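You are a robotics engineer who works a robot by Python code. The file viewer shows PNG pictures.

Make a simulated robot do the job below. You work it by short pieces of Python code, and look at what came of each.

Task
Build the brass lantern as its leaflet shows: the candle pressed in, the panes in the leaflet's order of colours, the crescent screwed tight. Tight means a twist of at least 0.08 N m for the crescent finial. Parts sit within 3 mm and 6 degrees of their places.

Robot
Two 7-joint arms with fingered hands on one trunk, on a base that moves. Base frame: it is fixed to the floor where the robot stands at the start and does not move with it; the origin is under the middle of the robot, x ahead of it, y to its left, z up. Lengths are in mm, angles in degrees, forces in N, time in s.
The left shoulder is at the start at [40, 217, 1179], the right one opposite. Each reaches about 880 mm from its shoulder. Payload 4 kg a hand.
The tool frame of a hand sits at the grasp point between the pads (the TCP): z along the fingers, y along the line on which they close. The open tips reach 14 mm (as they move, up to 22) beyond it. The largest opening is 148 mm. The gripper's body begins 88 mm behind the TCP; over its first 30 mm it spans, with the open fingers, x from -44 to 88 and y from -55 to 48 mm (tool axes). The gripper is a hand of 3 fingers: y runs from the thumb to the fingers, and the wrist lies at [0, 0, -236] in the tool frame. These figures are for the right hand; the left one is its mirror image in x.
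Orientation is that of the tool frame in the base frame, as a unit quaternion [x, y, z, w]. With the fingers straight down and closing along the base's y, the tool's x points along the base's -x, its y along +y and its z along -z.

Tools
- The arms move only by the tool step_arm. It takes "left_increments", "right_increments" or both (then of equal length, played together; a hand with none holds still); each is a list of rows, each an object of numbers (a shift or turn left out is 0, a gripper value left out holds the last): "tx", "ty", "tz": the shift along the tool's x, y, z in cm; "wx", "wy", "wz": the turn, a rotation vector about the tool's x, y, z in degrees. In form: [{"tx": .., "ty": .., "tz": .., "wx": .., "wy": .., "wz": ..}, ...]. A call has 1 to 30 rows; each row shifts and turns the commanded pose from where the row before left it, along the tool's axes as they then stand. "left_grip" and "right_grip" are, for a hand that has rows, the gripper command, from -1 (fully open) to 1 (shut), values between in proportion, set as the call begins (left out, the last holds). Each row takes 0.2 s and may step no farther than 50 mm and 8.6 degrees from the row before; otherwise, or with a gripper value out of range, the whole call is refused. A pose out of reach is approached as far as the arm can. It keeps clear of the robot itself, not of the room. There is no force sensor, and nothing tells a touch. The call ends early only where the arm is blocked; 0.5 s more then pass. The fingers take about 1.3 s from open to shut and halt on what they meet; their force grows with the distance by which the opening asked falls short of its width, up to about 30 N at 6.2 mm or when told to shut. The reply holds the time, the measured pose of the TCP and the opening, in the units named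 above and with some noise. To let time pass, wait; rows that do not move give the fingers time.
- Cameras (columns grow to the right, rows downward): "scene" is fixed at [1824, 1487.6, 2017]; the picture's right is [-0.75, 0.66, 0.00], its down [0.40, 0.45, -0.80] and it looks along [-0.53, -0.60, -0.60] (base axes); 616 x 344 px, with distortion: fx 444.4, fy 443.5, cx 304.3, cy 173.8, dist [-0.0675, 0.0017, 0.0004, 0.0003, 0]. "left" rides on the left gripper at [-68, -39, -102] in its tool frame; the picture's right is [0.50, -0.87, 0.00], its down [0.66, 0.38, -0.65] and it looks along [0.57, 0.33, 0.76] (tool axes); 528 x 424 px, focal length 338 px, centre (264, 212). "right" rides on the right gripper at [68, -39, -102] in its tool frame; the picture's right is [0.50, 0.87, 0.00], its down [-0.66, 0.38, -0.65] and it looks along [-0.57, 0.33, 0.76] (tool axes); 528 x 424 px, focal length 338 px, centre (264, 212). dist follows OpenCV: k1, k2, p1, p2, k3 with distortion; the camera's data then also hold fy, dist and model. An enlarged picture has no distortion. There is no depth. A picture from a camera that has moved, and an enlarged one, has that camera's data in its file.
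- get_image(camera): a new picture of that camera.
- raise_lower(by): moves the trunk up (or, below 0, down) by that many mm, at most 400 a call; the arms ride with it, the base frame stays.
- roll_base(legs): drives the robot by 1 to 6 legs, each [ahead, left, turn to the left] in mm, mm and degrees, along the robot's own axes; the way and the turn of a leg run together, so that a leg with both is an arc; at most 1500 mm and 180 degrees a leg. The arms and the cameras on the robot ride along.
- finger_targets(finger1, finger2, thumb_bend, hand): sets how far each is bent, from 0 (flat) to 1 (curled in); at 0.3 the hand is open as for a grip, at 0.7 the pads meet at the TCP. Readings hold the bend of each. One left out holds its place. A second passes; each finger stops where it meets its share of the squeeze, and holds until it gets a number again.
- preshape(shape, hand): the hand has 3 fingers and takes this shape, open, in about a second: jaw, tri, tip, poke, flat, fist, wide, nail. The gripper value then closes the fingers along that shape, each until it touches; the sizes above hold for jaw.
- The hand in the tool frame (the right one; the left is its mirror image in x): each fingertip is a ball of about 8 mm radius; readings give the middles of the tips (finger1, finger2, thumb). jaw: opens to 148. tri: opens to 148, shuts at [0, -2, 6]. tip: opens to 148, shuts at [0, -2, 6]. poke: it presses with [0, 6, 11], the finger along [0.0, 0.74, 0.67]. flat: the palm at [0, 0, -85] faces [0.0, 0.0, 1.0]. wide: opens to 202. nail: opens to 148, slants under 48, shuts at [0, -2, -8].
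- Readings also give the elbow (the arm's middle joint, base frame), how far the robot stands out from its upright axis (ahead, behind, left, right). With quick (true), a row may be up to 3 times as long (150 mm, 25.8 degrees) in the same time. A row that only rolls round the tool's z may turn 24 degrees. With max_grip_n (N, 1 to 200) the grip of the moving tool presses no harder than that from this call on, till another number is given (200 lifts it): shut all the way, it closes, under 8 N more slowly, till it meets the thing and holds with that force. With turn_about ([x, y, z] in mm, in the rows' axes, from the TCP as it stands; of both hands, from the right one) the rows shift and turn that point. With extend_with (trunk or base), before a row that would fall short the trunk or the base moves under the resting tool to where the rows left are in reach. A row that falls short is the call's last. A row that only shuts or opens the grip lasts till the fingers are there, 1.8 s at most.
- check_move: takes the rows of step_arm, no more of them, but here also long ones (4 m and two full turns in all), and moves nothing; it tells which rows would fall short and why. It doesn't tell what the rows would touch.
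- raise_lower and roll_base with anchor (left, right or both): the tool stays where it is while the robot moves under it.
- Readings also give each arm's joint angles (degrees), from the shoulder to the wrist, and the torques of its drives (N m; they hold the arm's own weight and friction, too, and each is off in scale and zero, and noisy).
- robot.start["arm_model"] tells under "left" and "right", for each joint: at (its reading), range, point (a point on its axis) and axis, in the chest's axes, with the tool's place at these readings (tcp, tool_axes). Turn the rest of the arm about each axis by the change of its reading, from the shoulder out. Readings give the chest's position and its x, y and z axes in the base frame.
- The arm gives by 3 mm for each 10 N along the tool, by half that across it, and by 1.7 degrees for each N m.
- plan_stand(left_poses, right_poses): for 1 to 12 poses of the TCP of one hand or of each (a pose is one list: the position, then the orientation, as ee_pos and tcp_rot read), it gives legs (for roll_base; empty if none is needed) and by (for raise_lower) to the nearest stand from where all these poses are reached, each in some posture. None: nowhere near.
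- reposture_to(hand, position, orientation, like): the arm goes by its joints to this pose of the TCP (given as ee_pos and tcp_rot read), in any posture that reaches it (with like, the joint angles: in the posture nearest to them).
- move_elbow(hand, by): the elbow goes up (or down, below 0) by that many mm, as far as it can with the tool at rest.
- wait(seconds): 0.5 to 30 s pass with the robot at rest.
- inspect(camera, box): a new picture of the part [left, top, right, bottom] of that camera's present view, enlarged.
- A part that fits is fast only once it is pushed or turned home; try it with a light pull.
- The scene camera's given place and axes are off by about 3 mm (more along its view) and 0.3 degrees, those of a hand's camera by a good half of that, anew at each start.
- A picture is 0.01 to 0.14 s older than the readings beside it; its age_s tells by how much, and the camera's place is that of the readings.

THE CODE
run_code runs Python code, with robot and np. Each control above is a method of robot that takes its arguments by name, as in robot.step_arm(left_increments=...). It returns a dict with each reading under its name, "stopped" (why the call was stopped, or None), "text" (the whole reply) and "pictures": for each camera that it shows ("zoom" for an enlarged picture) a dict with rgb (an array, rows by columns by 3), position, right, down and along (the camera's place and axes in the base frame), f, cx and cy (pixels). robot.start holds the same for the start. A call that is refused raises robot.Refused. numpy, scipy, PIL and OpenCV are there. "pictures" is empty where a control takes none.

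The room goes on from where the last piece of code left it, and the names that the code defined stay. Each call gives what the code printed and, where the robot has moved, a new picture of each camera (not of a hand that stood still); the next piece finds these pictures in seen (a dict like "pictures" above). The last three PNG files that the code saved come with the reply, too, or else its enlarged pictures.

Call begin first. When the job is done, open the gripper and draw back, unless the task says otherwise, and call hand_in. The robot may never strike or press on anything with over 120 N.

Request:
begin()

```text
The code runs in /workdir/runs/start0.
clock: 0.0
left_ee_pos: [148.9, 482.7, 1087.8]
left_tcp_rot: [-0.001, 1.0, 0.0, 0.0]
left_width: 148.1
left_shape: jaw
left_bend: [0.3, 0.3, 0.3]
left_fingertips: [[-71.5, 41.4, 5.8], [70.7, 41.0, 5.5], [0.5, -81.7, 5.7]]
left_joint angles: [101.6, 15.3, 61.2, 133.4, 20.3, 124.8, 72.3]
left_joint torques: [15.96, -2.22, -4.63, -1.87, 0.03, 0.01, -0.01]
left_elbow: [376.5, 339.3, 1261.0]
right_ee_pos: [452.5, -10.2, 1062.7]
right_tcp_rot: [0.001, 1.0, 0.0, 0.0]
right_width: 147.5
right_shape: jaw
right_bend: [0.3, 0.3, 0.3]
right_fingertips: [[71.1, 41.1, 6.0], [-71.5, 41.2, 5.3], [-0.3, -82.2, 6.2]]
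right_joint angles: [103.2, 15.2, -85.2, 98.0, -116.3, 118.4, 134.2]
right_joint torques: [18.92, 1.54, 7.62, -1.29, -0.04, 0.05, 0.03]
right_elbow: [391.6, -284.4, 1265.6]
trunk travel left (down, up): [-350.0, 156.0]
robot x, y, heading: [1.1, -0.2, -0.1]
stands out: [535.0, 276.0, 540.0, 339.0]
chest position: [6.0, 1.7, 1178.9]
chest axes: [[1.0, 0.0, -0.0042], [0.0, 1.0, -0.0012], [0.0042, 0.0012, 1.0]]
at 0 s; pictures: scene, right, left
```

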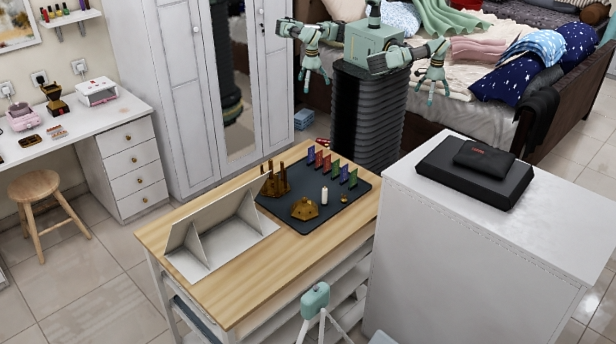

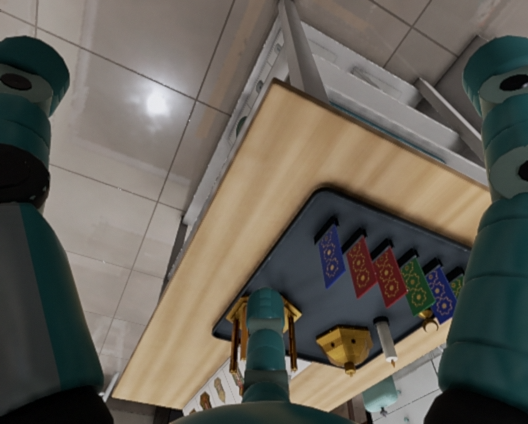

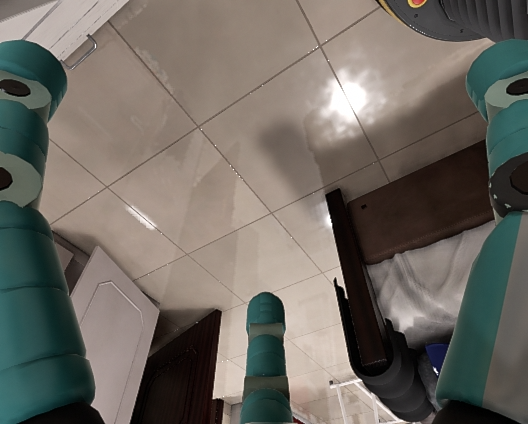

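```python
print(robot.start.keys())
print(robot.start['arm_model'])
for k,v in robot.start['pictures'].items():
    print(k,{a:b for a,b in v.items() if a!='rgb'})
r=robot.inspect(camera='scene',box=[240,130,390,245])
print(r['text'])
r=robot.inspect(camera='scene',box=[150,160,300,300])
r=robot.inspect(camera='right',box=[200,190,480,420])
```

```text
dict_keys(['stopped', 'text', 'clock', 'left_ee_pos', 'left_tcp_rot', 'left_width', 'left_shape', 'left_bend', 'left_fingertips', 'left_joint angles', 'left_joint torques', 'left_elbow', 'right_ee_pos', 'right_tcp_rot', 'right_width', 'right_shape', 'right_bend', 'right_fingertips', 'right_joint angles', 'right_joint torques', 'right_elbow', 'trunk travel left (down, up)', 'robot x, y, heading', 'stands out', 'chest position', 'chest axes', 'pictures', 'arm_model'])
{'left': {'at': [101.63, 15.34, 61.2, 133.44, 20.27, 124.77, 72.32], 'range': [[-66.0, 170.0], [-23.0, 147.0], [-147.0, 147.0], [2.0, 144.0], [-164.0, 164.0], [-164.0, 164.0], [-172.0, 172.0]], 'point': [[35.0, 145.0, 1.2], [35.0, 215.1, 1.2], [138.4, 244.1, 23.0], [369.9, 337.0, 86.6], [305.0, 398.6, 115.0], [137.8, 480.1, 147.4], [138.2, 480.2, 92.4]], 'axis': [[0.0, -1.0, -0.0012], [-0.2058, -0.0012, 0.9786], [-0.9437, -0.2642, -0.1988], [-0.0557, -0.4656, 0.8832], [0.8856, -0.4316, -0.1717], [0.2594, -0.8259, 0.5006], [-0.0073, -0.0018, 1.0]], 'slides': [False, False, False, False, False, False, False], 'tcp': [139.5, 480.6, -88.2], 'tool_axes': [[-1.0, -0.0001, -0.0073], [-0.0001, 1.0, 0.0017], [0.0073, 0.0018, -1.0]]}, 'right': {'at': [103.24, 15.21, -85.23, 98.04, -116.28, 118.44, 134.24], 'range': [[-66.0, 170.0], [-23.0, 147.0], [-147.0, 147.0], [2.0, 144.0], [-164.0, 164.0], [-164.0, 164.0], [-172.0, 172.0]], 'point': [[35.0, -147.8, 0.8], [35.0, -218.0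, 0.7], [137.8, -246.8, 25.3], [384.8, -285.0, 87.1], [422.7, -200.9, 104.2], [441.8, -14.2, 125.0], [442.2, -14.0, 70.0]], 'axis': [[0.0, -1.0, -0.0012], [0.2332, 0.0012, -0.9724], [0.9384, -0.2627, 0.2247], [-0.2536, -0.0814, 0.9639], [0.1013, 0.9887, 0.1102], [-0.5991, 0.6233, -0.5026], [0.0068, 0.0026, -1.0]], 'slides': [False, False, False, False, False, False, False], 'tcp': [443.4, -13.6, -110.7], 'tool_axes': [[-1.0, 0.0026, -0.0068], [0.0026, 1.0, 0.0026], [0.0068, 0.0026, -1.0]]}}
scene {'position': array([1824. , 1487.6, 2017. ]), 'right': array([-0.7499,  0.6616,  0.    ]), 'down': array([ 0.3976,  0.4506, -0.7993]), 'along': array([-0.5288, -0.5994, -0.6009]), 'f': 444.4, 'cx': 304.3, 'cy': 173.8, 'fy': 443.5, 'dist': array([-0.0675,  0.0017,  0.0004,  0.0003,  0.    ]), 'model': 'radial', 'age_s': 0.095}
right {'position': array([ 382.9,  -49.6, 1165.2]), 'right': array([-0.4969,  0.8677,  0.0016]), 'down': array([0.6579, 0.3756, 0.6529]), 'along': array([ 0.5659,  0.3254, -0.7575]), 'f': 338.5, 'cx': 264.0, 'cy': 212.0, 'age_s': 0.114}
left {'position': array([ 215.8,  444. , 1190.9]), 'right': array([-0.4996, -0.8663,  0.    ]), 'down': array([-0.6557,  0.3781,  0.6535]), 'along': array([-0.5661,  0.3265, -0.7569]), 'f': 338.5, 'cx': 264.0, 'cy': 212.0, 'age_s': 0.087}
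3.00 times; it has an f, cx and cy of its own
at 0 s; pictures: 002_zoom.png, 003_zoom.png, 004_zoom.png
```

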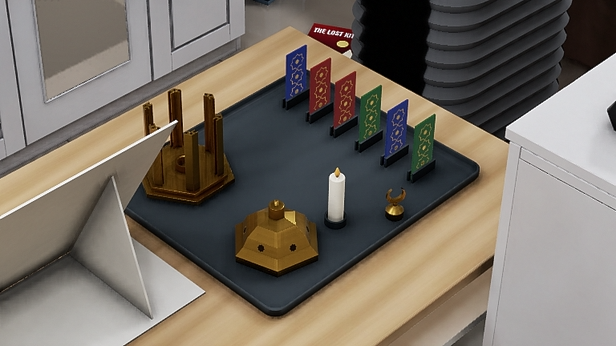

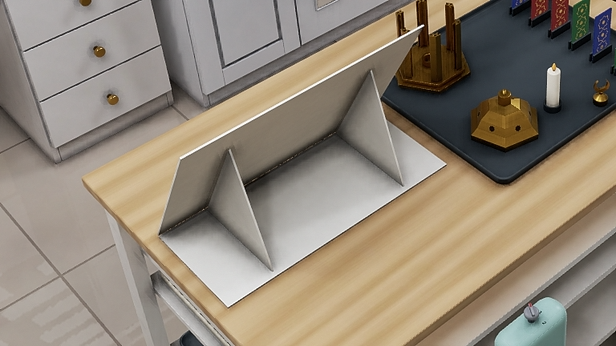

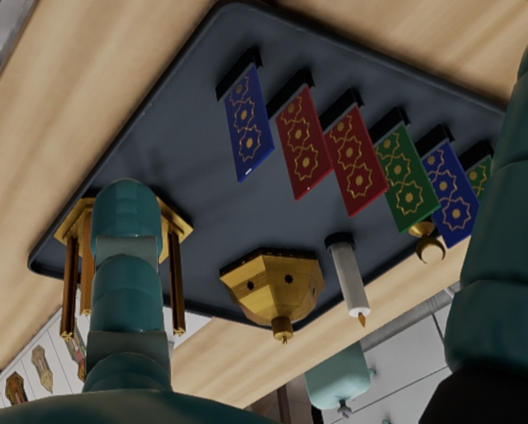

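```python
import cv2, json
from PIL import Image, ImageDraw
from scipy.spatial.transform import Rotation as Rot
np.set_printoptions(precision=2,suppress=True,linewidth=160)
def ray(p,u,v):
    f=p['f']; fy=p.get('fy',f)
    x=(u-p['cx'])/f; y=(v-p['cy'])/fy
    if p.get('dist') is not None:
        K=np.array([[f,0,p['cx']],[0,fy,p['cy']],[0,0,1.]])
        x,y=cv2.undistortPoints(np.array([[[u,v]]],float),K,np.array(p['dist'],float))[0,0]
    d=np.array(p['right'])*x+np.array(p['down'])*y+np.array(p['along'])
    return np.array(p['position'],float),d/np.linalg.norm(d)
def proj(p,X):
    X=np.array(X,float)
    d=X-np.array(p['position'])
    x=d@np.array(p['right']);y=d@np.array(p['down']);z=d@np.array(p['along'])
    x=x/z;y=y/z
    if p.get('dist') is not None:
        k=p['dist'];r2=x*x+y*y;s=1+k[0]*r2+k[1]*r2*r2
        x,y=x*s+2*k[2]*x*y+k[3]*(r2+2*x*x),y*s+k[2]*(r2+2*y*y)+2*k[3]*x*y
    return np.stack([p['cx']+p['f']*x,p['cy']+p.get('fy',p['f'])*y],-1)
def tri(obs):
    A=np.zeros((3,3));b=np.zeros(3);rs=[]
    for p,u,v in obs:
        o,d=ray(p,u,v);M=np.eye(3)-np.outer(d,d);A+=M;b+=M@o;rs.append((o,M))
    X=np.linalg.solve(A,b)
    return X,np.array([np.linalg.norm(M@(X-o)) for o,M in rs])
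def onz(p,u,v,z):
    o,d=ray(p,u,v);return o+d*(z-o[2])/d[2]
S0=robot.start['pictures']['scene'];R0=robot.start['pictures']['right']
z1=robot.inspect(camera='scene',box=[240,130,390,245])['pictures']['zoom']
z3=robot.inspect(camera='right',box=[200,190,480,420])['pictures']['zoom']
print({a:b for a,b in z1.items() if a!='rgb'})
print('flame',tri([(z1,337,167),(z3,363,328)]))
print('roof top',tri([(z1,276,199),(z3,284,343)]))
print('table corner',tri([(z1,289,26),(R0,275,79)]))
print('blue top',tri([(z1,307,44),(z3,238,181)]),tri([(z1,286,56),(z3,238,181)]),tri([(z1,307,44),(z3,274,149)]))
```

```text
{'position': array([1824. , 1487.6, 2017. ]), 'right': array([-0.75,  0.66,  0.  ]), 'down': array([ 0.4 ,  0.45, -0.8 ]), 'along': array([-0.53, -0.6 , -0.6 ]), 'f': 1331.5, 'cx': 275.7, 'cy': 131.8, 'age_s': 0.095}
flame (array([810.43, 469.93, 878.89]), array([2.57, 2.57]))
roof top (array([905.82, 451.15, 862.11]), array([2.46, 2.46]))
table corner (array([500.31,  28.51, 766.91]), array([4.11, 4.11]))
blue top (array([654.52, 215.7 , 889.52]), array([12.9, 12.9])) (array([678.86, 217.22, 877.18]), array([2.42, 2.42])) (array([633.72, 215.42, 879.04]), array([2.14, 2.14]))
at 0 s; pictures: 005_zoom.png, 006_zoom.png
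```

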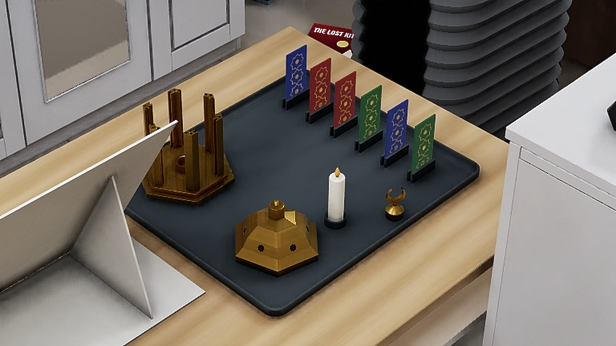

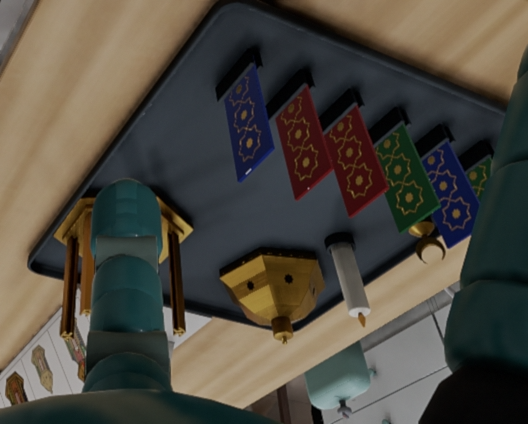

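```python
for n,(u,v) in dict(t1=(133,232),t2=(226,331),t3=(310,138),leafA=(165,255),leafB=(193,284),leafC=(281,228),tray1=(306,236),tray2=(373,187),tray3=(310,153)).items():
    print(n,onz(S0,u,v,767))
for n,(u,v) in dict(lant=(189,178),roof=(277,250),candle=(336,222),fin=(395,214),p1=(295,102),p2=(319,115),p3=(344,130),p4=(369,144),p5=(394,159),p6=(421,174)).items():
    print(n,onz(z1,u,v,775))
for z in [850,950,1050,1100]:
    print(z,onz(S0,382,173,z),onz(S0,447,127,z),onz(S0,590,289,z))
robot.inspect(camera='scene',box=[280,0,616,344])
```

```text
t1 [1499.42   77.26  767.  ]
t2 [1467.8   704.44  767.  ]
t3 [494.32  25.61 767.  ]
leafA [1459.76  276.11  767.  ]
leafB [1449.96  467.77  767.  ]
leafC [1035.39  451.72  767.  ]
tray1 [989.93 552.29 767.  ]
tray2 [557.32 520.08 767.  ]
tray3 [588.05 129.67 767.  ]
lant [902.97 249.13 775.  ]
roof [910.35 454.68 775.  ]
candle [808.05 465.8  775.  ]
fin [732.51 509.07 775.  ]
p1 [655.37 209.63 775.  ]
p2 [650.56 260.83 775.  ]
p3 [648.29 315.48 775.  ]
p4 [644.32 366.71 775.  ]
p5 [642.21 418.28 775.  ]
p6 [637.93 470.33 775.  ]
850 [537.38 544.72 850.  ] [-16.87 507.44 850.  ] [ 506.46 1432.76  850.  ]
950 [647.63 625.52 950.  ] [140.88 591.43 950.  ] [ 619.36 1437.46  950.  ]
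1050 [ 757.88  706.31 1050.  ] [ 298.62  675.42 1050.  ] [ 732.26 1442.16 1050.  ]
1100 [ 813.01  746.71 1100.  ] [ 377.49  717.42 1100.  ] [ 788.71 1444.51 1100.  ]
at 0 s; pictures: 007_zoom.png
```

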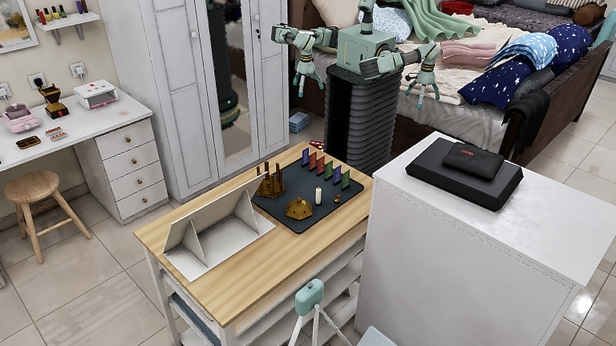

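```python
for n,(u,v) in dict(ward1=(181,203),ward2=(294,146),desk1=(123,226),desk2=(169,201),stool1=(43,263),stool2=(90,238),book=(322,142),blue=(303,128),bed=(330,115)).items():
    print(n,onz(S0,u,v,0))
# plan view of floor
def planview(p,z,xr,yr,s=4):
    xs=np.arange(xr[0],xr[1],s);ys=np.arange(yr[1],yr[0],-s)
    X,Y=np.meshgrid(xs,ys);P=np.stack([X,Y,np.full(X.shape,z)],-1)
    uv=proj(p,P).astype(np.float32)
    return cv2.remap(p['rgb'],uv[...,0]-0.5,uv[...,1]-0.5,cv2.INTER_CUBIC)
im=planview(S0,0,(-1000,2000),(-2000,1000),4)
im=Image.fromarray(im);d=ImageDraw.Draw(im)
for x in range(-1000,2000,500): d.line([((x+1000)/4,0),((x+1000)/4,750)],fill='red');d.text(((x+1000)/4+2,2),str(x),fill='yellow')
for y in range(-2000,1001,500): d.line([(0,(1000-y)/4),(750,(1000-y)/4)],fill='red');d.text((2,(1000-y)/4+2),str(y),fill='yellow')
im.save('plan.png')
q=[0,1,0,0]
P=[[903,249,900]+q,[903,249,1050]+q,[910,455,860]+q,[808,466,860]+q,[732,509,800]+q,[655,210,870]+q,[638,470,870]+q]
print(robot.plan_stand(right_poses=P))
print(robot.plan_stand(left_poses=P))
```

```text
ward1 [ 919.39 -839.15    0.  ]
ward2 [-140.15 -867.12    0.  ]
desk1 [1326.89 -885.77    0.  ]
desk2 [ 972.84 -914.62   -0.  ]
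stool1 [1842.02 -898.81   -0.  ]
stool2 [1537.68 -920.37    0.  ]
book [-354.96 -758.74    0.  ]
blue [ -385.29 -1033.86     0.  ]
bed [ -724.03 -1043.71     0.  ]
{'stopped': None, 'text': 'legs: [[225.0, 225.0, 0.0], [0.0, 0.0, 90.0]]\nby: 100.0', 'legs': [[225.0, 225.0, 0.0], [0.0, 0.0, 90.0]], 'by': 100.0, 'pictures': {}}
{'stopped': None, 'text': 'legs: [[225.0, 225.0, 0.0], [0.0, 0.0, -60.0]]\nby: 100.0', 'legs': [[225.0, 225.0, 0.0], [0.0, 0.0, -60.0]], 'by': 100.0, 'pictures': {}}
at 0 s; pictures: scene, plan.png
```

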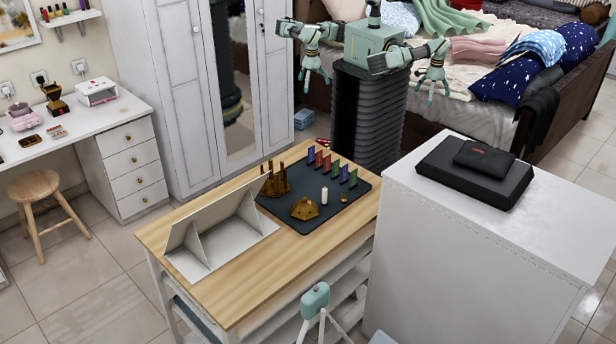

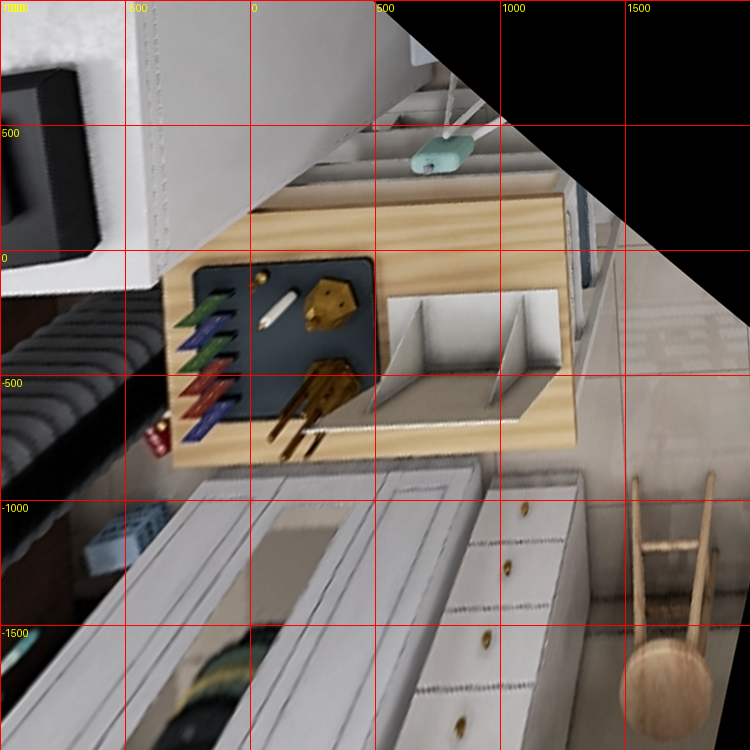

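```python
ST={'r':robot.start}
def upd(r):
    if 'left_ee_pos' in r or 'right_ee_pos' in r:
        s=dict(ST['r']); s.update(r); ST['r']=s
    return r
def pose(h):
    r=ST['r'];return np.array(r[h+'_ee_pos'],float),Rot.from_quat(r[h+'_tcp_rot']).as_matrix()
def mkrows(p0,R0_,wps,step=40,ang=7.5):
    rows=[];p=np.array(p0,float);R=R0_
    for p1,R1 in wps:
        p1=np.array(p1,float)
        rv=Rot.from_matrix(R.T@R1).as_rotvec()
        n=max(1,int(np.ceil(max(np.linalg.norm(p1-p)/step,np.degrees(np.linalg.norm(rv))/ang)-1e-9)))
        dp=(p1-p)/n;dR=Rot.from_rotvec(rv/n).as_matrix();w=np.degrees(rv/n)
        for i in range(n):
            t=R.T@dp/10
            rows.append(dict(tx=float(t[0]),ty=float(t[1]),tz=float(t[2]),wx=float(w[0]),wy=float(w[1]),wz=float(w[2])))
            R=R@dR
        p=p1;R=R1
    return rows
def show(h=None):
    r=ST['r']
    for hh in ([h] if h else ['left','right']):
        p,R=pose(hh)
        print(hh,p,'z',R[:,2].round(3).tolist(),'y',R[:,1].round(3).tolist(),'w',r[hh+'_width'],'q',r[hh+'_joint angles'],'elbow',r[hh+'_elbow'])
    print('t',r['clock'],'base',r['robot x, y, heading'],'chest',r['chest position'],'stopped',r['stopped'])
def go(h,p=None,R=None,grip=None,step=40,ang=7.5,via=(),quiet=False,**kw):
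    p0,R0_=pose(h)
    if p is None:p=p0
    if R is None:R=R0_
    rows=mkrows(p0,R0_,list(via)+[(p,R)],step,ang)
    for i in range(0,len(rows),30):
        a={h+'_increments':rows[i:i+30]}
        if grip is not None:a[h+'_grip']=grip
        r=upd(robot.step_arm(**a,**kw))
        if r['stopped']:print('STOP',r['stopped']);break
    p1,R1=pose(h)
    if not quiet:
        print('err',p1-np.array(p),'ang',np.degrees(Rot.from_matrix(R1@R.T).as_rotvec()));show(h)
    return r
def chk(h,p,R,via=()):
    p0,R0_=pose(h)
    rows=mkrows(p0,R0_,list(via)+[(p,R)],100,20)
    print(robot.check_move(**{h+'_increments':rows})['text'])
def Rdown(yaw):
    # fingers down; tool y (thumb->fingers) points along heading yaw (deg from base +x)
    y=np.array([np.cos(np.radians(yaw)),np.sin(np.radians(yaw)),0]);z=np.array([0,0,-1.])
    return np.stack([np.cross(y,z),y,z],1)
def Rz(a):return Rot.from_euler('z',a,degrees=True).as_matrix()
def Rv(v):return Rot.from_rotvec(np.radians(np.array(v,float))).as_matrix()
CAM={}
for h in ['left','right']:
    p,R=pose(h);c=robot.start['pictures'][h]
    CAM[h]=(R.T@(c['position']-p),R.T@np.stack([c['right'],c['down'],c['along']],1))
    print(CAM[h])
def Q(R):return Rot.from_matrix(R).as_quat().tolist()
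Rt=Rv([0,-0,0])@Rdown(90)
Rt=Rot.from_rotvec(np.radians(25)*np.array([0.5,-0.866,0])).as_matrix()@Rdown(90)
print(Rt, Rt@CAM['right'][1][:,2])
chk('right',[680,-150,1100],Rt)
```

```text
(array([ -66.82,  -38.83, -103.1 ]), array([[ 0.5 ,  0.65,  0.57],
       [-0.87,  0.38,  0.33],
       [ 0.  , -0.65,  0.76]]))
(array([  69.52,  -39.54, -102.5 ]), array([[ 0.5 , -0.66, -0.57],
       [ 0.87,  0.38,  0.33],
       [-0.  , -0.65,  0.76]]))
[[-0.93 -0.04  0.37]
 [ 0.04  0.98  0.21]
 [-0.37  0.21 -0.91]] [ 0.79  0.46 -0.41]
every row is in reach
right fingertips at the last pose, as now bent (base frame): [[613.0, -108.0, 1079.0], [745.0, -114.0, 1131.0], [684.0, -231.0, 1079.0]]
at 0 s; pictures: scene
```

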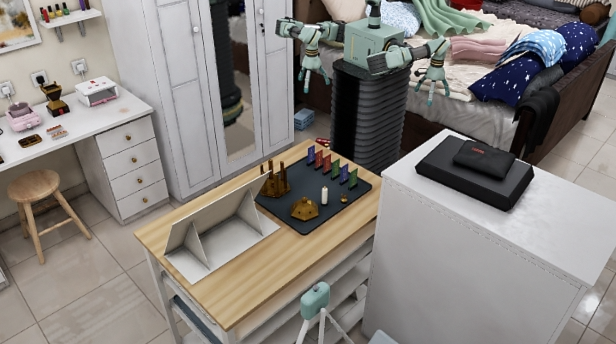

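```python
r=go('right',[700,-170,1100],Rt)
print(r['text'])
```

```text
err [-3.  -2.1  0.9] ang [-0.03  0.18  0.01]
right [ 697.  -172.1 1100.9] z [0.363, 0.211, -0.908] y [-0.04, 0.977, 0.211] w 147.5 q [100.7, 27.3, -83.1, 62.7, -118.5, 95.7, 97.3] elbow [371.6, -357.8, 1244.9]
t 2.9 base [1.1, -0.2, -0.1] chest [5.3, 1.3, 1178.0] stopped None
clock: 2.9
left_ee_pos: [149.4, 482.4, 1087.2]
left_tcp_rot: [-0.001, 1.0, -0.001, 0.0]
left_width: 148.1
left_shape: jaw
left_bend: [0.3, 0.3, 0.3]
left_fingertips: [[-71.5, 41.4, 5.8], [70.7, 41.0, 5.5], [0.5, -81.7, 5.7]]
left_joint angles: [101.6, 15.4, 61.3, 133.4, 20.3, 124.7, 72.3]
left_joint torques: [16.0, -2.31, -4.39, -2.08, 0.02, -0.09, -0.03]
left_elbow: [376.5, 339.3, 1261.0]
right_ee_pos: [697.0, -172.1, 1100.9]
right_tcp_rot: [0.0, 0.977, 0.108, 0.186]
right_width: 147.5
right_shape: jaw
right_bend: [0.3, 0.3, 0.3]
right_fingertips: [[71.1, 41.1, 6.0], [-71.5, 41.2, 5.3], [-0.3, -82.2, 6.2]]
right_joint angles: [100.7, 27.3, -83.1, 62.7, -118.5, 95.7, 97.3]
right_joint torques: [21.77, 0.3, 6.64, 0.16, -0.05, -0.16, 0.02]
right_elbow: [371.6, -357.8, 1244.9]
right joints allow a turn about the tool's z of: [80.0, -270.0]
trunk travel left (down, up): [-350.0, 156.0]
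robot x, y, heading: [1.1, -0.2, -0.1]
stands out: [777.0, 276.0, 540.0, 428.0]
chest position: [5.3, 1.3, 1178.0]
chest axes: [[1.0, 0.0, -0.0046], [0.0, 1.0, -0.0005], [0.0046, 0.0005, 1.0]]
at 3 s; pictures: scene, right
```

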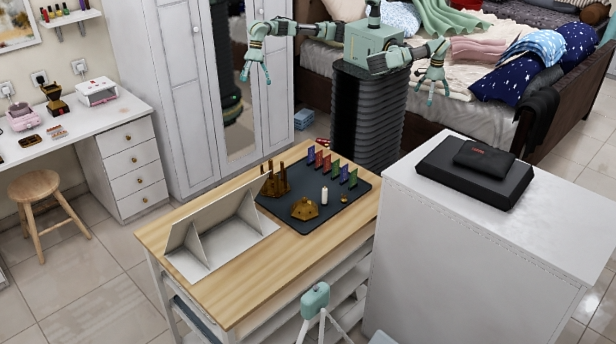

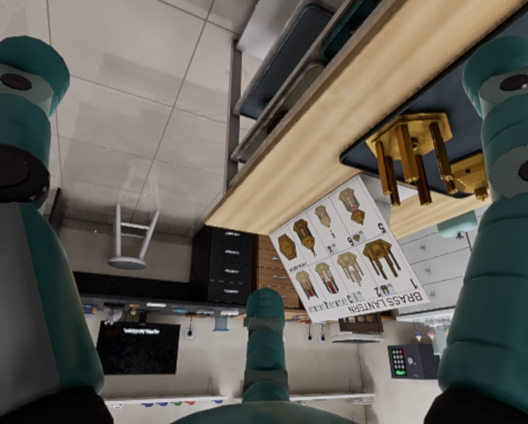

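```python
z=robot.inspect(camera='right',box=[260,165,440,330])['pictures']['zoom']
Image.fromarray(z['rgb'][::-1,::-1]).resize((1056,848),Image.LANCZOS).save('leaf.png')
print(z['rgb'].shape)
```

```text
(424, 528, 3)
at 3 s; pictures: leaf.png
```

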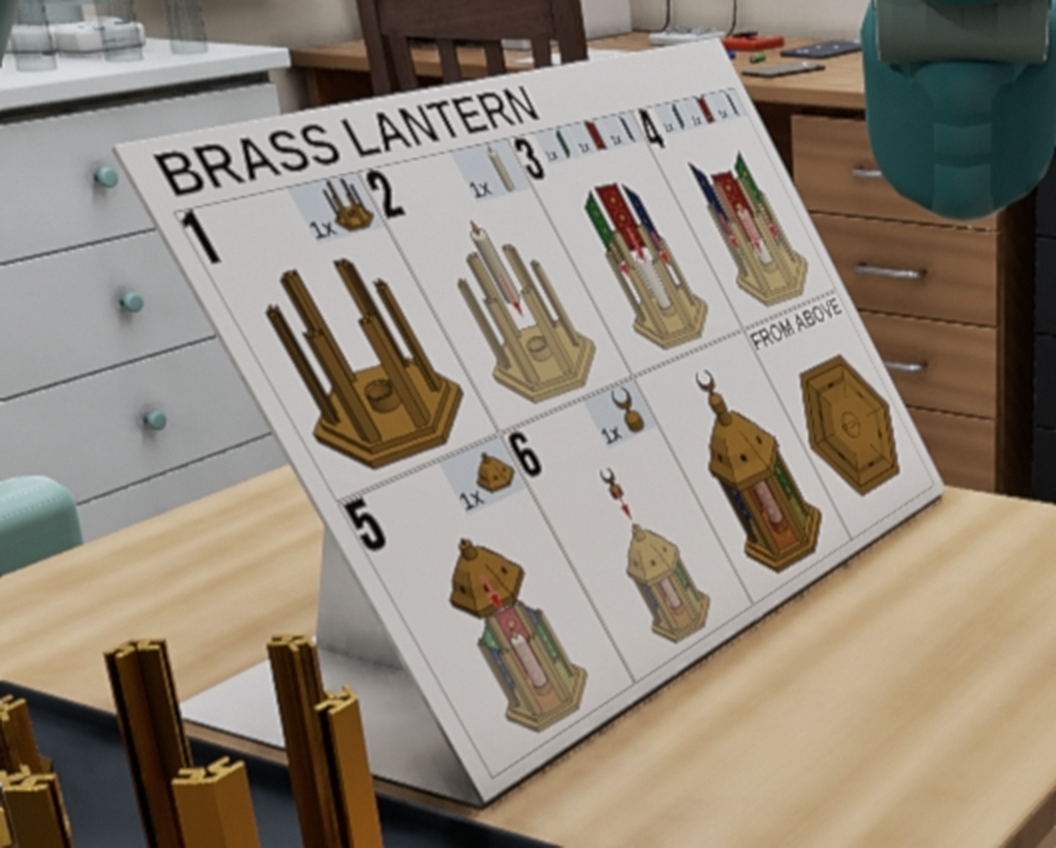

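```python
z=robot.inspect(camera='right',box=[280,255,350,315])['pictures']['zoom']
Image.fromarray(z['rgb'][::-1,::-1]).resize((1056,848),Image.LANCZOS).save('leaf.png')
chk('left',[300,430,1100],Rdown(170))
r=go('left',[300,430,1100],Rdown(170))
```

```text
every row is in reach
left fingertips at the last pose, as now bent (base frame): [[270.0, 506.0, 1095.0], [245.0, 367.0, 1095.0], [379.0, 415.0, 1095.0]]
err [-2.2 -2.8  0.3] ang [ 0.32 -0.03 -0.23]
left [ 297.8  427.2 1100.3] z [0.001, 0.006, -1.0] y [-0.984, 0.178, 0.001] w 148.1 q [90.1, -4.4, 55.7, 124.0, -3.4, 162.6, 152.3] elbow [405.2, 212.9, 1201.5]
t 5.6 base [1.1, -0.2, -0.1] chest [5.9, 0.6, 1182.0] stopped None
at 6 s; pictures: scene, left, leaf.png
```

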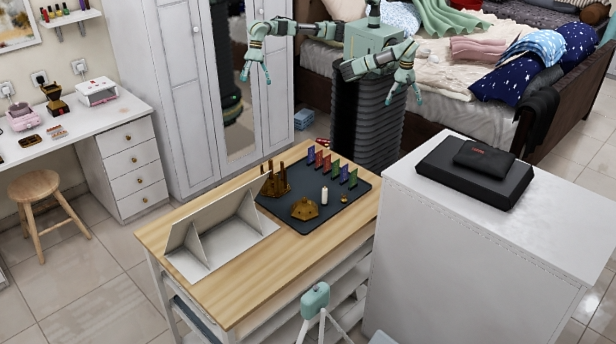

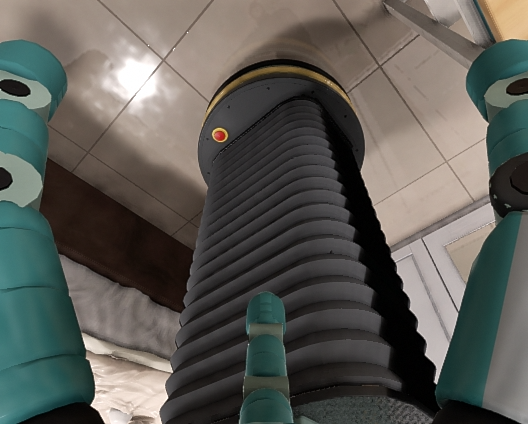

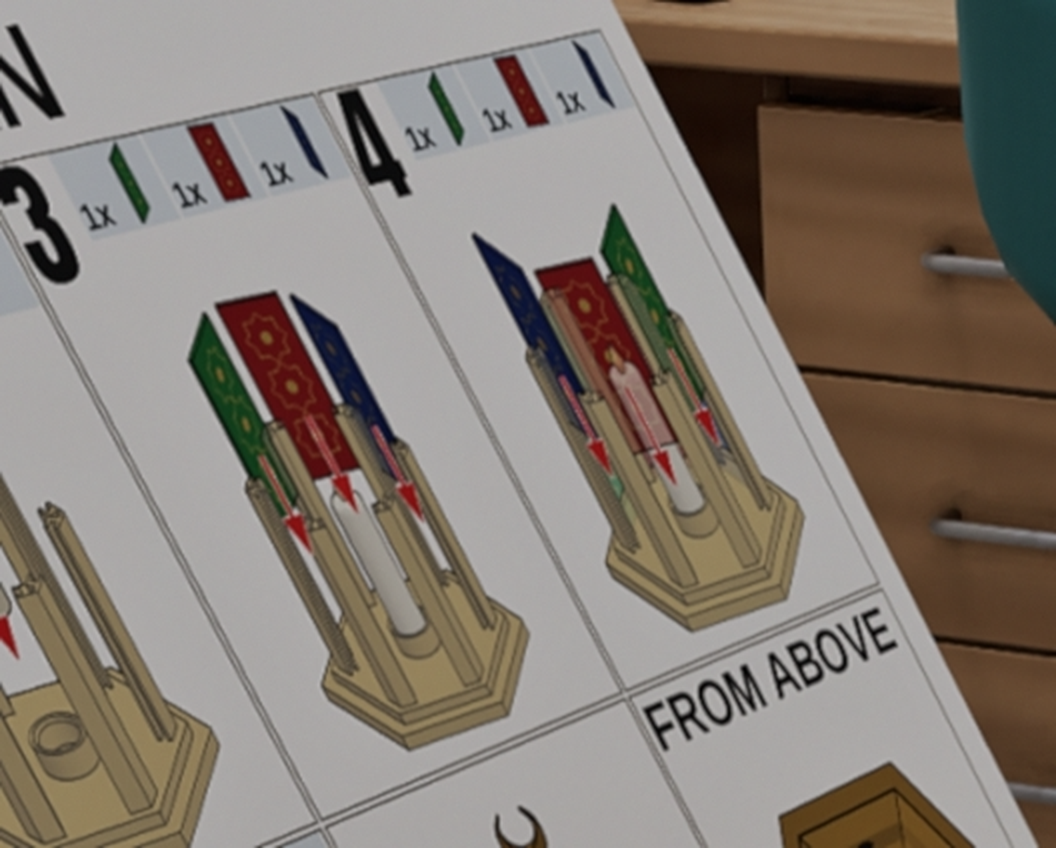

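```python
r=go('right',[450,-200,1120],Rdown(90))
r=go('left',[400,330,1120],Rdown(90))
r=upd(robot.roll_base(legs=[[0,-200,0],[0,0,45],[14,-269,0]]))
print(r['text'])
```

```text
err [ 1.5 -0.2  1.6] ang [-0.23 -0.34 -0.11]
right [ 451.5 -200.2 1121.6] z [0.006, -0.004, -1.0] y [0.002, 1.0, -0.004] w 147.5 q [113.4, 41.5, -89.4, 105.7, -112.9, 125.0, 112.5] elbow [306.0, -435.5, 1301.1]
t 7.6 base [1.1, -0.2, -0.1] chest [5.9, -0.3, 1182.5] stopped None
err [-4.7  6.4 -0.4] ang [-0.11  0.11  2.98]
left [ 395.3  336.4 1119.6] z [-0.002, -0.002, -1.0] y [-0.052, 0.999, -0.002] w 148.1 q [94.2, -23.5, 59.3, 113.3, -0.7, 162.7, 104.6] elbow [381.2, 94.3, 1222.2]
t 11.2 base [1.1, -0.2, -0.1] chest [5.3, -0.3, 1179.8] stopped None
clock: 16.6
left_ee_pos: [237.3, 145.6, 1118.4]
left_tcp_rot: [-0.403, 0.915, -0.003, 0.0]
left_width: 148.1
left_shape: jaw
left_bend: [0.3, 0.3, 0.3]
left_fingertips: [[-71.5, 41.4, 5.8], [70.7, 41.0, 5.5], [0.5, -81.7, 5.7]]
left_joint angles: [94.1, -23.3, 59.4, 113.3, -0.7, 162.7, 104.5]
left_joint torques: [24.42, -1.28, -5.79, -0.48, -0.02, 0.07, 0.03]
left_elbow: [404.1, -37.9, 1222.8]
right_ee_pos: [653.3, -199.1, 1122.9]
right_tcp_rot: [-0.378, 0.926, 0.001, 0.001]
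right_width: 147.5
right_shape: jaw
right_bend: [0.3, 0.3, 0.3]
right_fingertips: [[71.1, 41.1, 6.0], [-71.5, 41.2, 5.3], [-0.3, -82.2, 6.2]]
right_joint angles: [113.6, 41.4, -89.3, 105.5, -112.6, 125.2, 112.3]
right_joint torques: [16.49, -0.48, 6.74, -1.69, -0.11, 0.04, -0.05]
right_elbow: [723.1, -469.2, 1295.9]
trunk travel left (down, up): [-351.0, 155.0]
robot x, y, heading: [193.1, -375.2, 44.4]
stands out: [533.0, 276.0, 398.0, 498.0]
chest position: [196.6, -370.0, 1179.7]
chest axes: [[0.7133, 0.7009, -0.0046], [-0.7009, 0.7133, -0.0021], [0.0018, 0.0048, 1.0]]
at 17 s; pictures: scene, right, left
```

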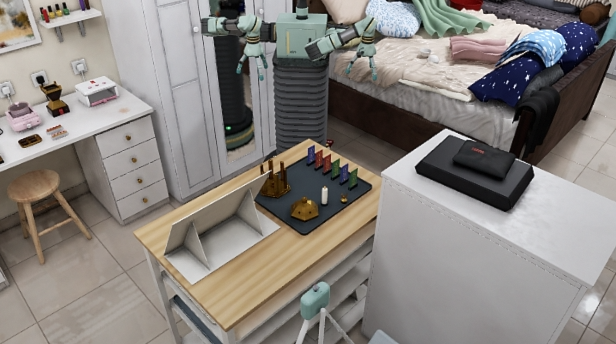

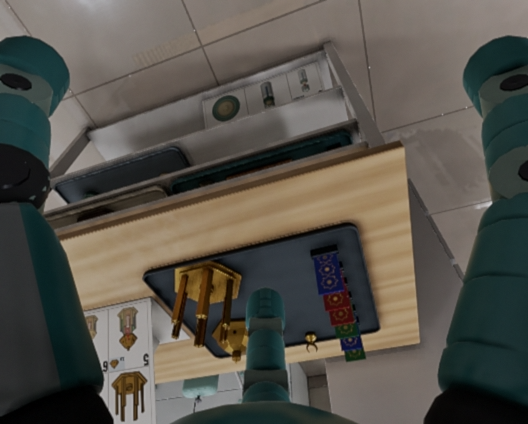

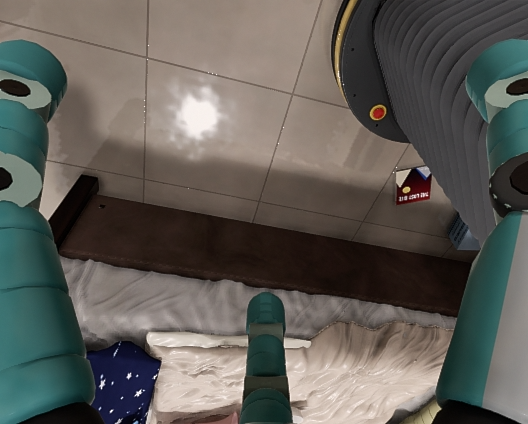

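```python
p=seen['right']
for uv in [(403,147),(60,239),(420,343)]:print(onz(p,*uv,767))
for uv in [(330,43),(90,131)]:print(onz(p,*uv,0))
def drive(x,y,hd=None):
    bx,by,bh=ST['r']['robot x, y, heading']
    d=Rz(-bh)@np.array([x-bx,y-by,0])
    legs=[[float(d[0]),float(d[1]),0]]
    if hd is not None and abs(hd-bh)>0.5:legs.append([0,0,float(hd-bh)])
    r=upd(robot.roll_base(legs=legs));show();return r
r=drive(870,-370)
```

```text
[498.2   37.08 767.  ]
[1132.85   67.6   767.  ]
[459.42 667.09 767.  ]
[503.17  86.42   0.  ]
[1464.99  152.68    0.  ]
left [ 913.4  159.4 1119.9] z [0.002, 0.001, -1.0] y [-0.744, 0.668, -0.001] w 148.1 q [94.1, -23.3, 59.3, 113.5, -0.7, 162.6, 104.4] elbow [1080.6, -15.4, 1221.5]
right [1332.7 -181.3 1123.6] z [0.002, 0.005, -1.0] y [-0.706, 0.708, 0.002] w 147.5 q [113.6, 41.5, -89.2, 105.6, -112.5, 125.2, 112.4] elbow [1403.1, -447.0, 1296.0]
t 20.5 base [878.5, -359.0, 44.9] chest [878.3, -355.5, 1179.7] stopped None
at 20 s; pictures: scene, right, left
```

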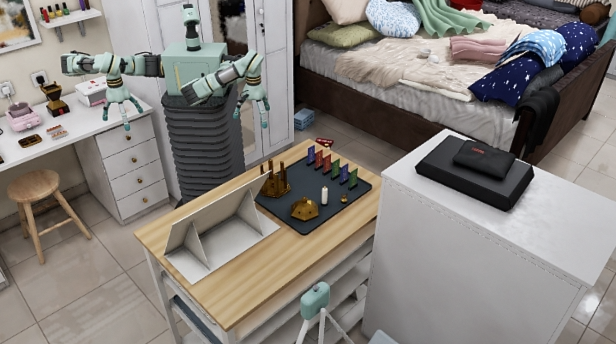

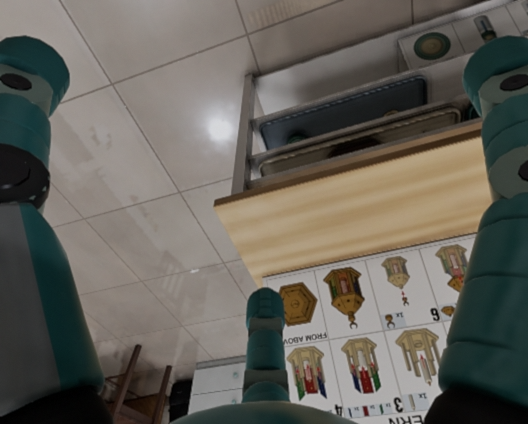

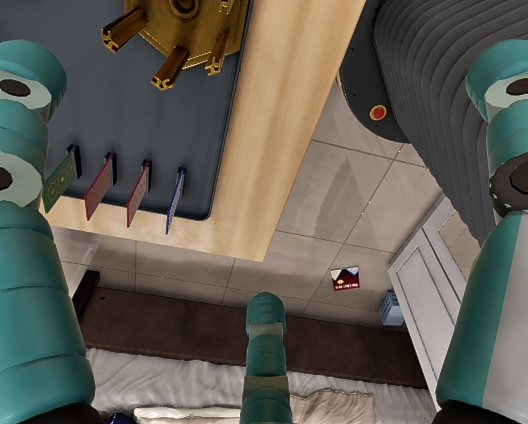

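```python
def lookpose(h,target,dist,Rtool,uv=(264,170)):
    # tool pose with given orientation so that target is at pixel uv and at distance dist from the camera
    cp,cR=CAM[h]
    d=np.array([(uv[0]-264)/338.5,(uv[1]-212)/338.5,1]);d/=np.linalg.norm(d)
    cam=np.array(target,float)-Rtool@cR@d*dist
    return cam-Rtool@cp
Rt=Rv([25,0,0])@Rdown(150)
pt=lookpose('right',[1245,330,860],480,Rt,(264,180));print(pt)
chk('right',pt,Rt)
r=go('right',pt,Rt)
z=robot.inspect(camera='right',box=[90,60,440,290])['pictures']['zoom']
Image.fromarray(z['rgb'][::-1,::-1]).resize((1056,848),Image.LANCZOS).save('leaf.png')
```

```text
[1245.69   28.65 1038.33]
every row is in reach
right fingertips at the last pose, as now bent (base frame): [[1176.0, -5.0, 1015.0], [1247.0, 107.0, 1066.0], [1318.0, -5.0, 1014.0]]
err [ 0.81  2.25 -0.83] ang [-0.33  0.24  0.01]
right [1246.5   30.9 1037.5] z [-0.004, 0.417, -0.909] y [-0.865, 0.454, 0.212] w 147.5 q [93.3, 21.5, -80.6, 101.8, -128.0, 95.3, 127.3] elbow [1378.5, -311.5, 1205.2]
t 22.3 base [878.4, -359.0, 44.8] chest [878.6, -354.6, 1180.3] stopped None
at 22 s; pictures: scene, right, leaf.png
```

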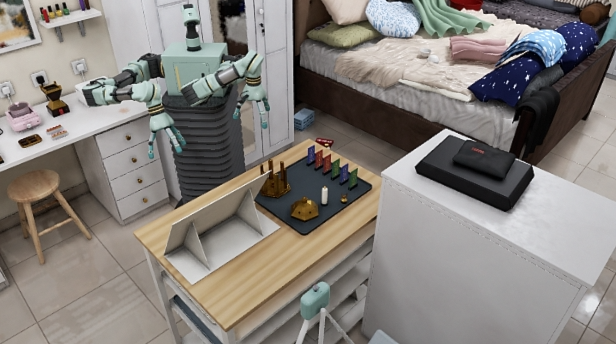

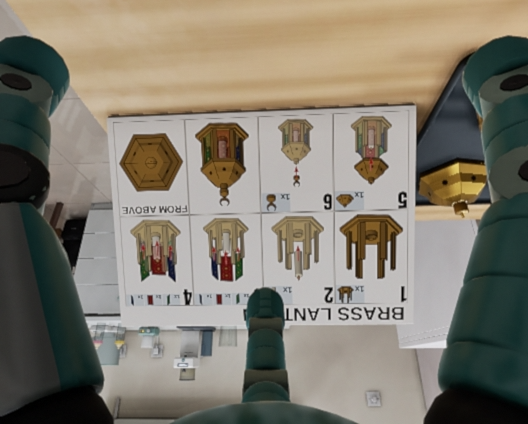

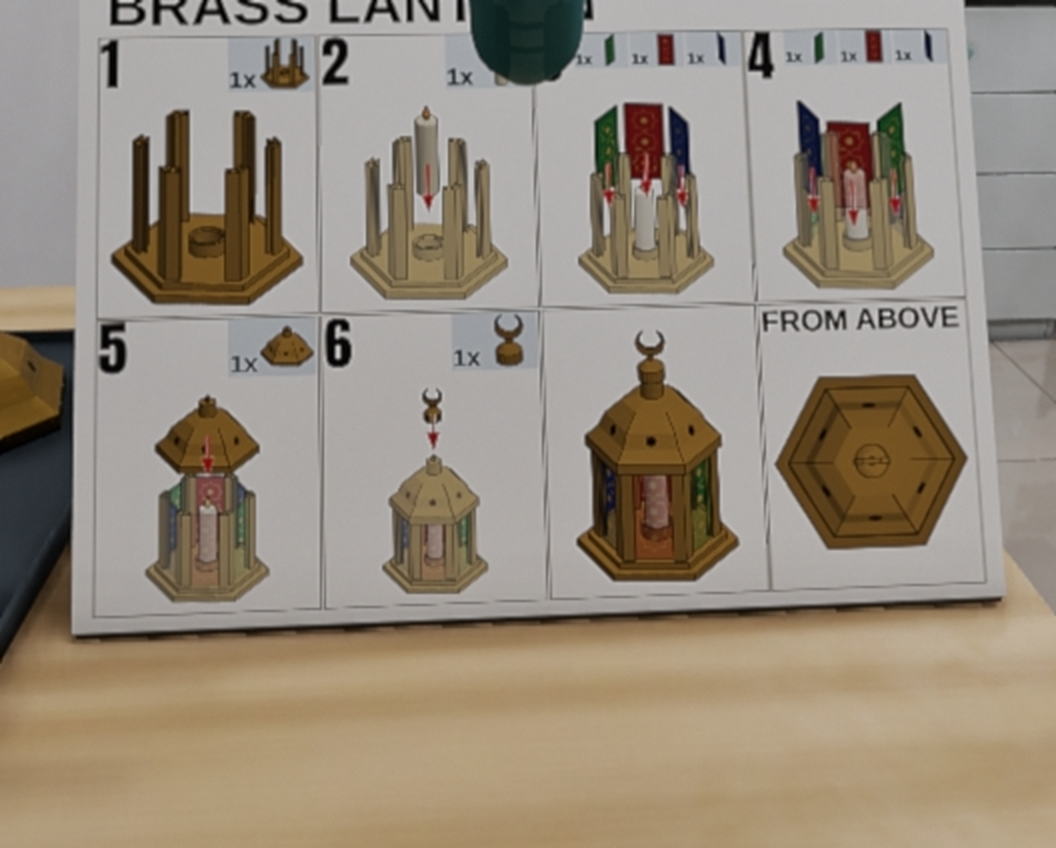

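```python
def zoom(cam,box,name=None,flip=False,s=2):
    z=robot.inspect(camera=cam,box=[float(b) for b in box])['pictures']['zoom']
    if name:
        im=z['rgb'][::-1,::-1] if flip else z['rgb']
        Image.fromarray(im).resize((im.shape[1]*s,im.shape[0]*s),Image.LANCZOS).save(name)
    return z
zoom('right',[118,208,262,312],'a.png',True)
zoom('right',[255,108,410,215],'b.png',True)
zoom('right',[115,112,262,215],'c.png',True)
```

```text
at 22 s; pictures: a.png, b.png, c.png
```

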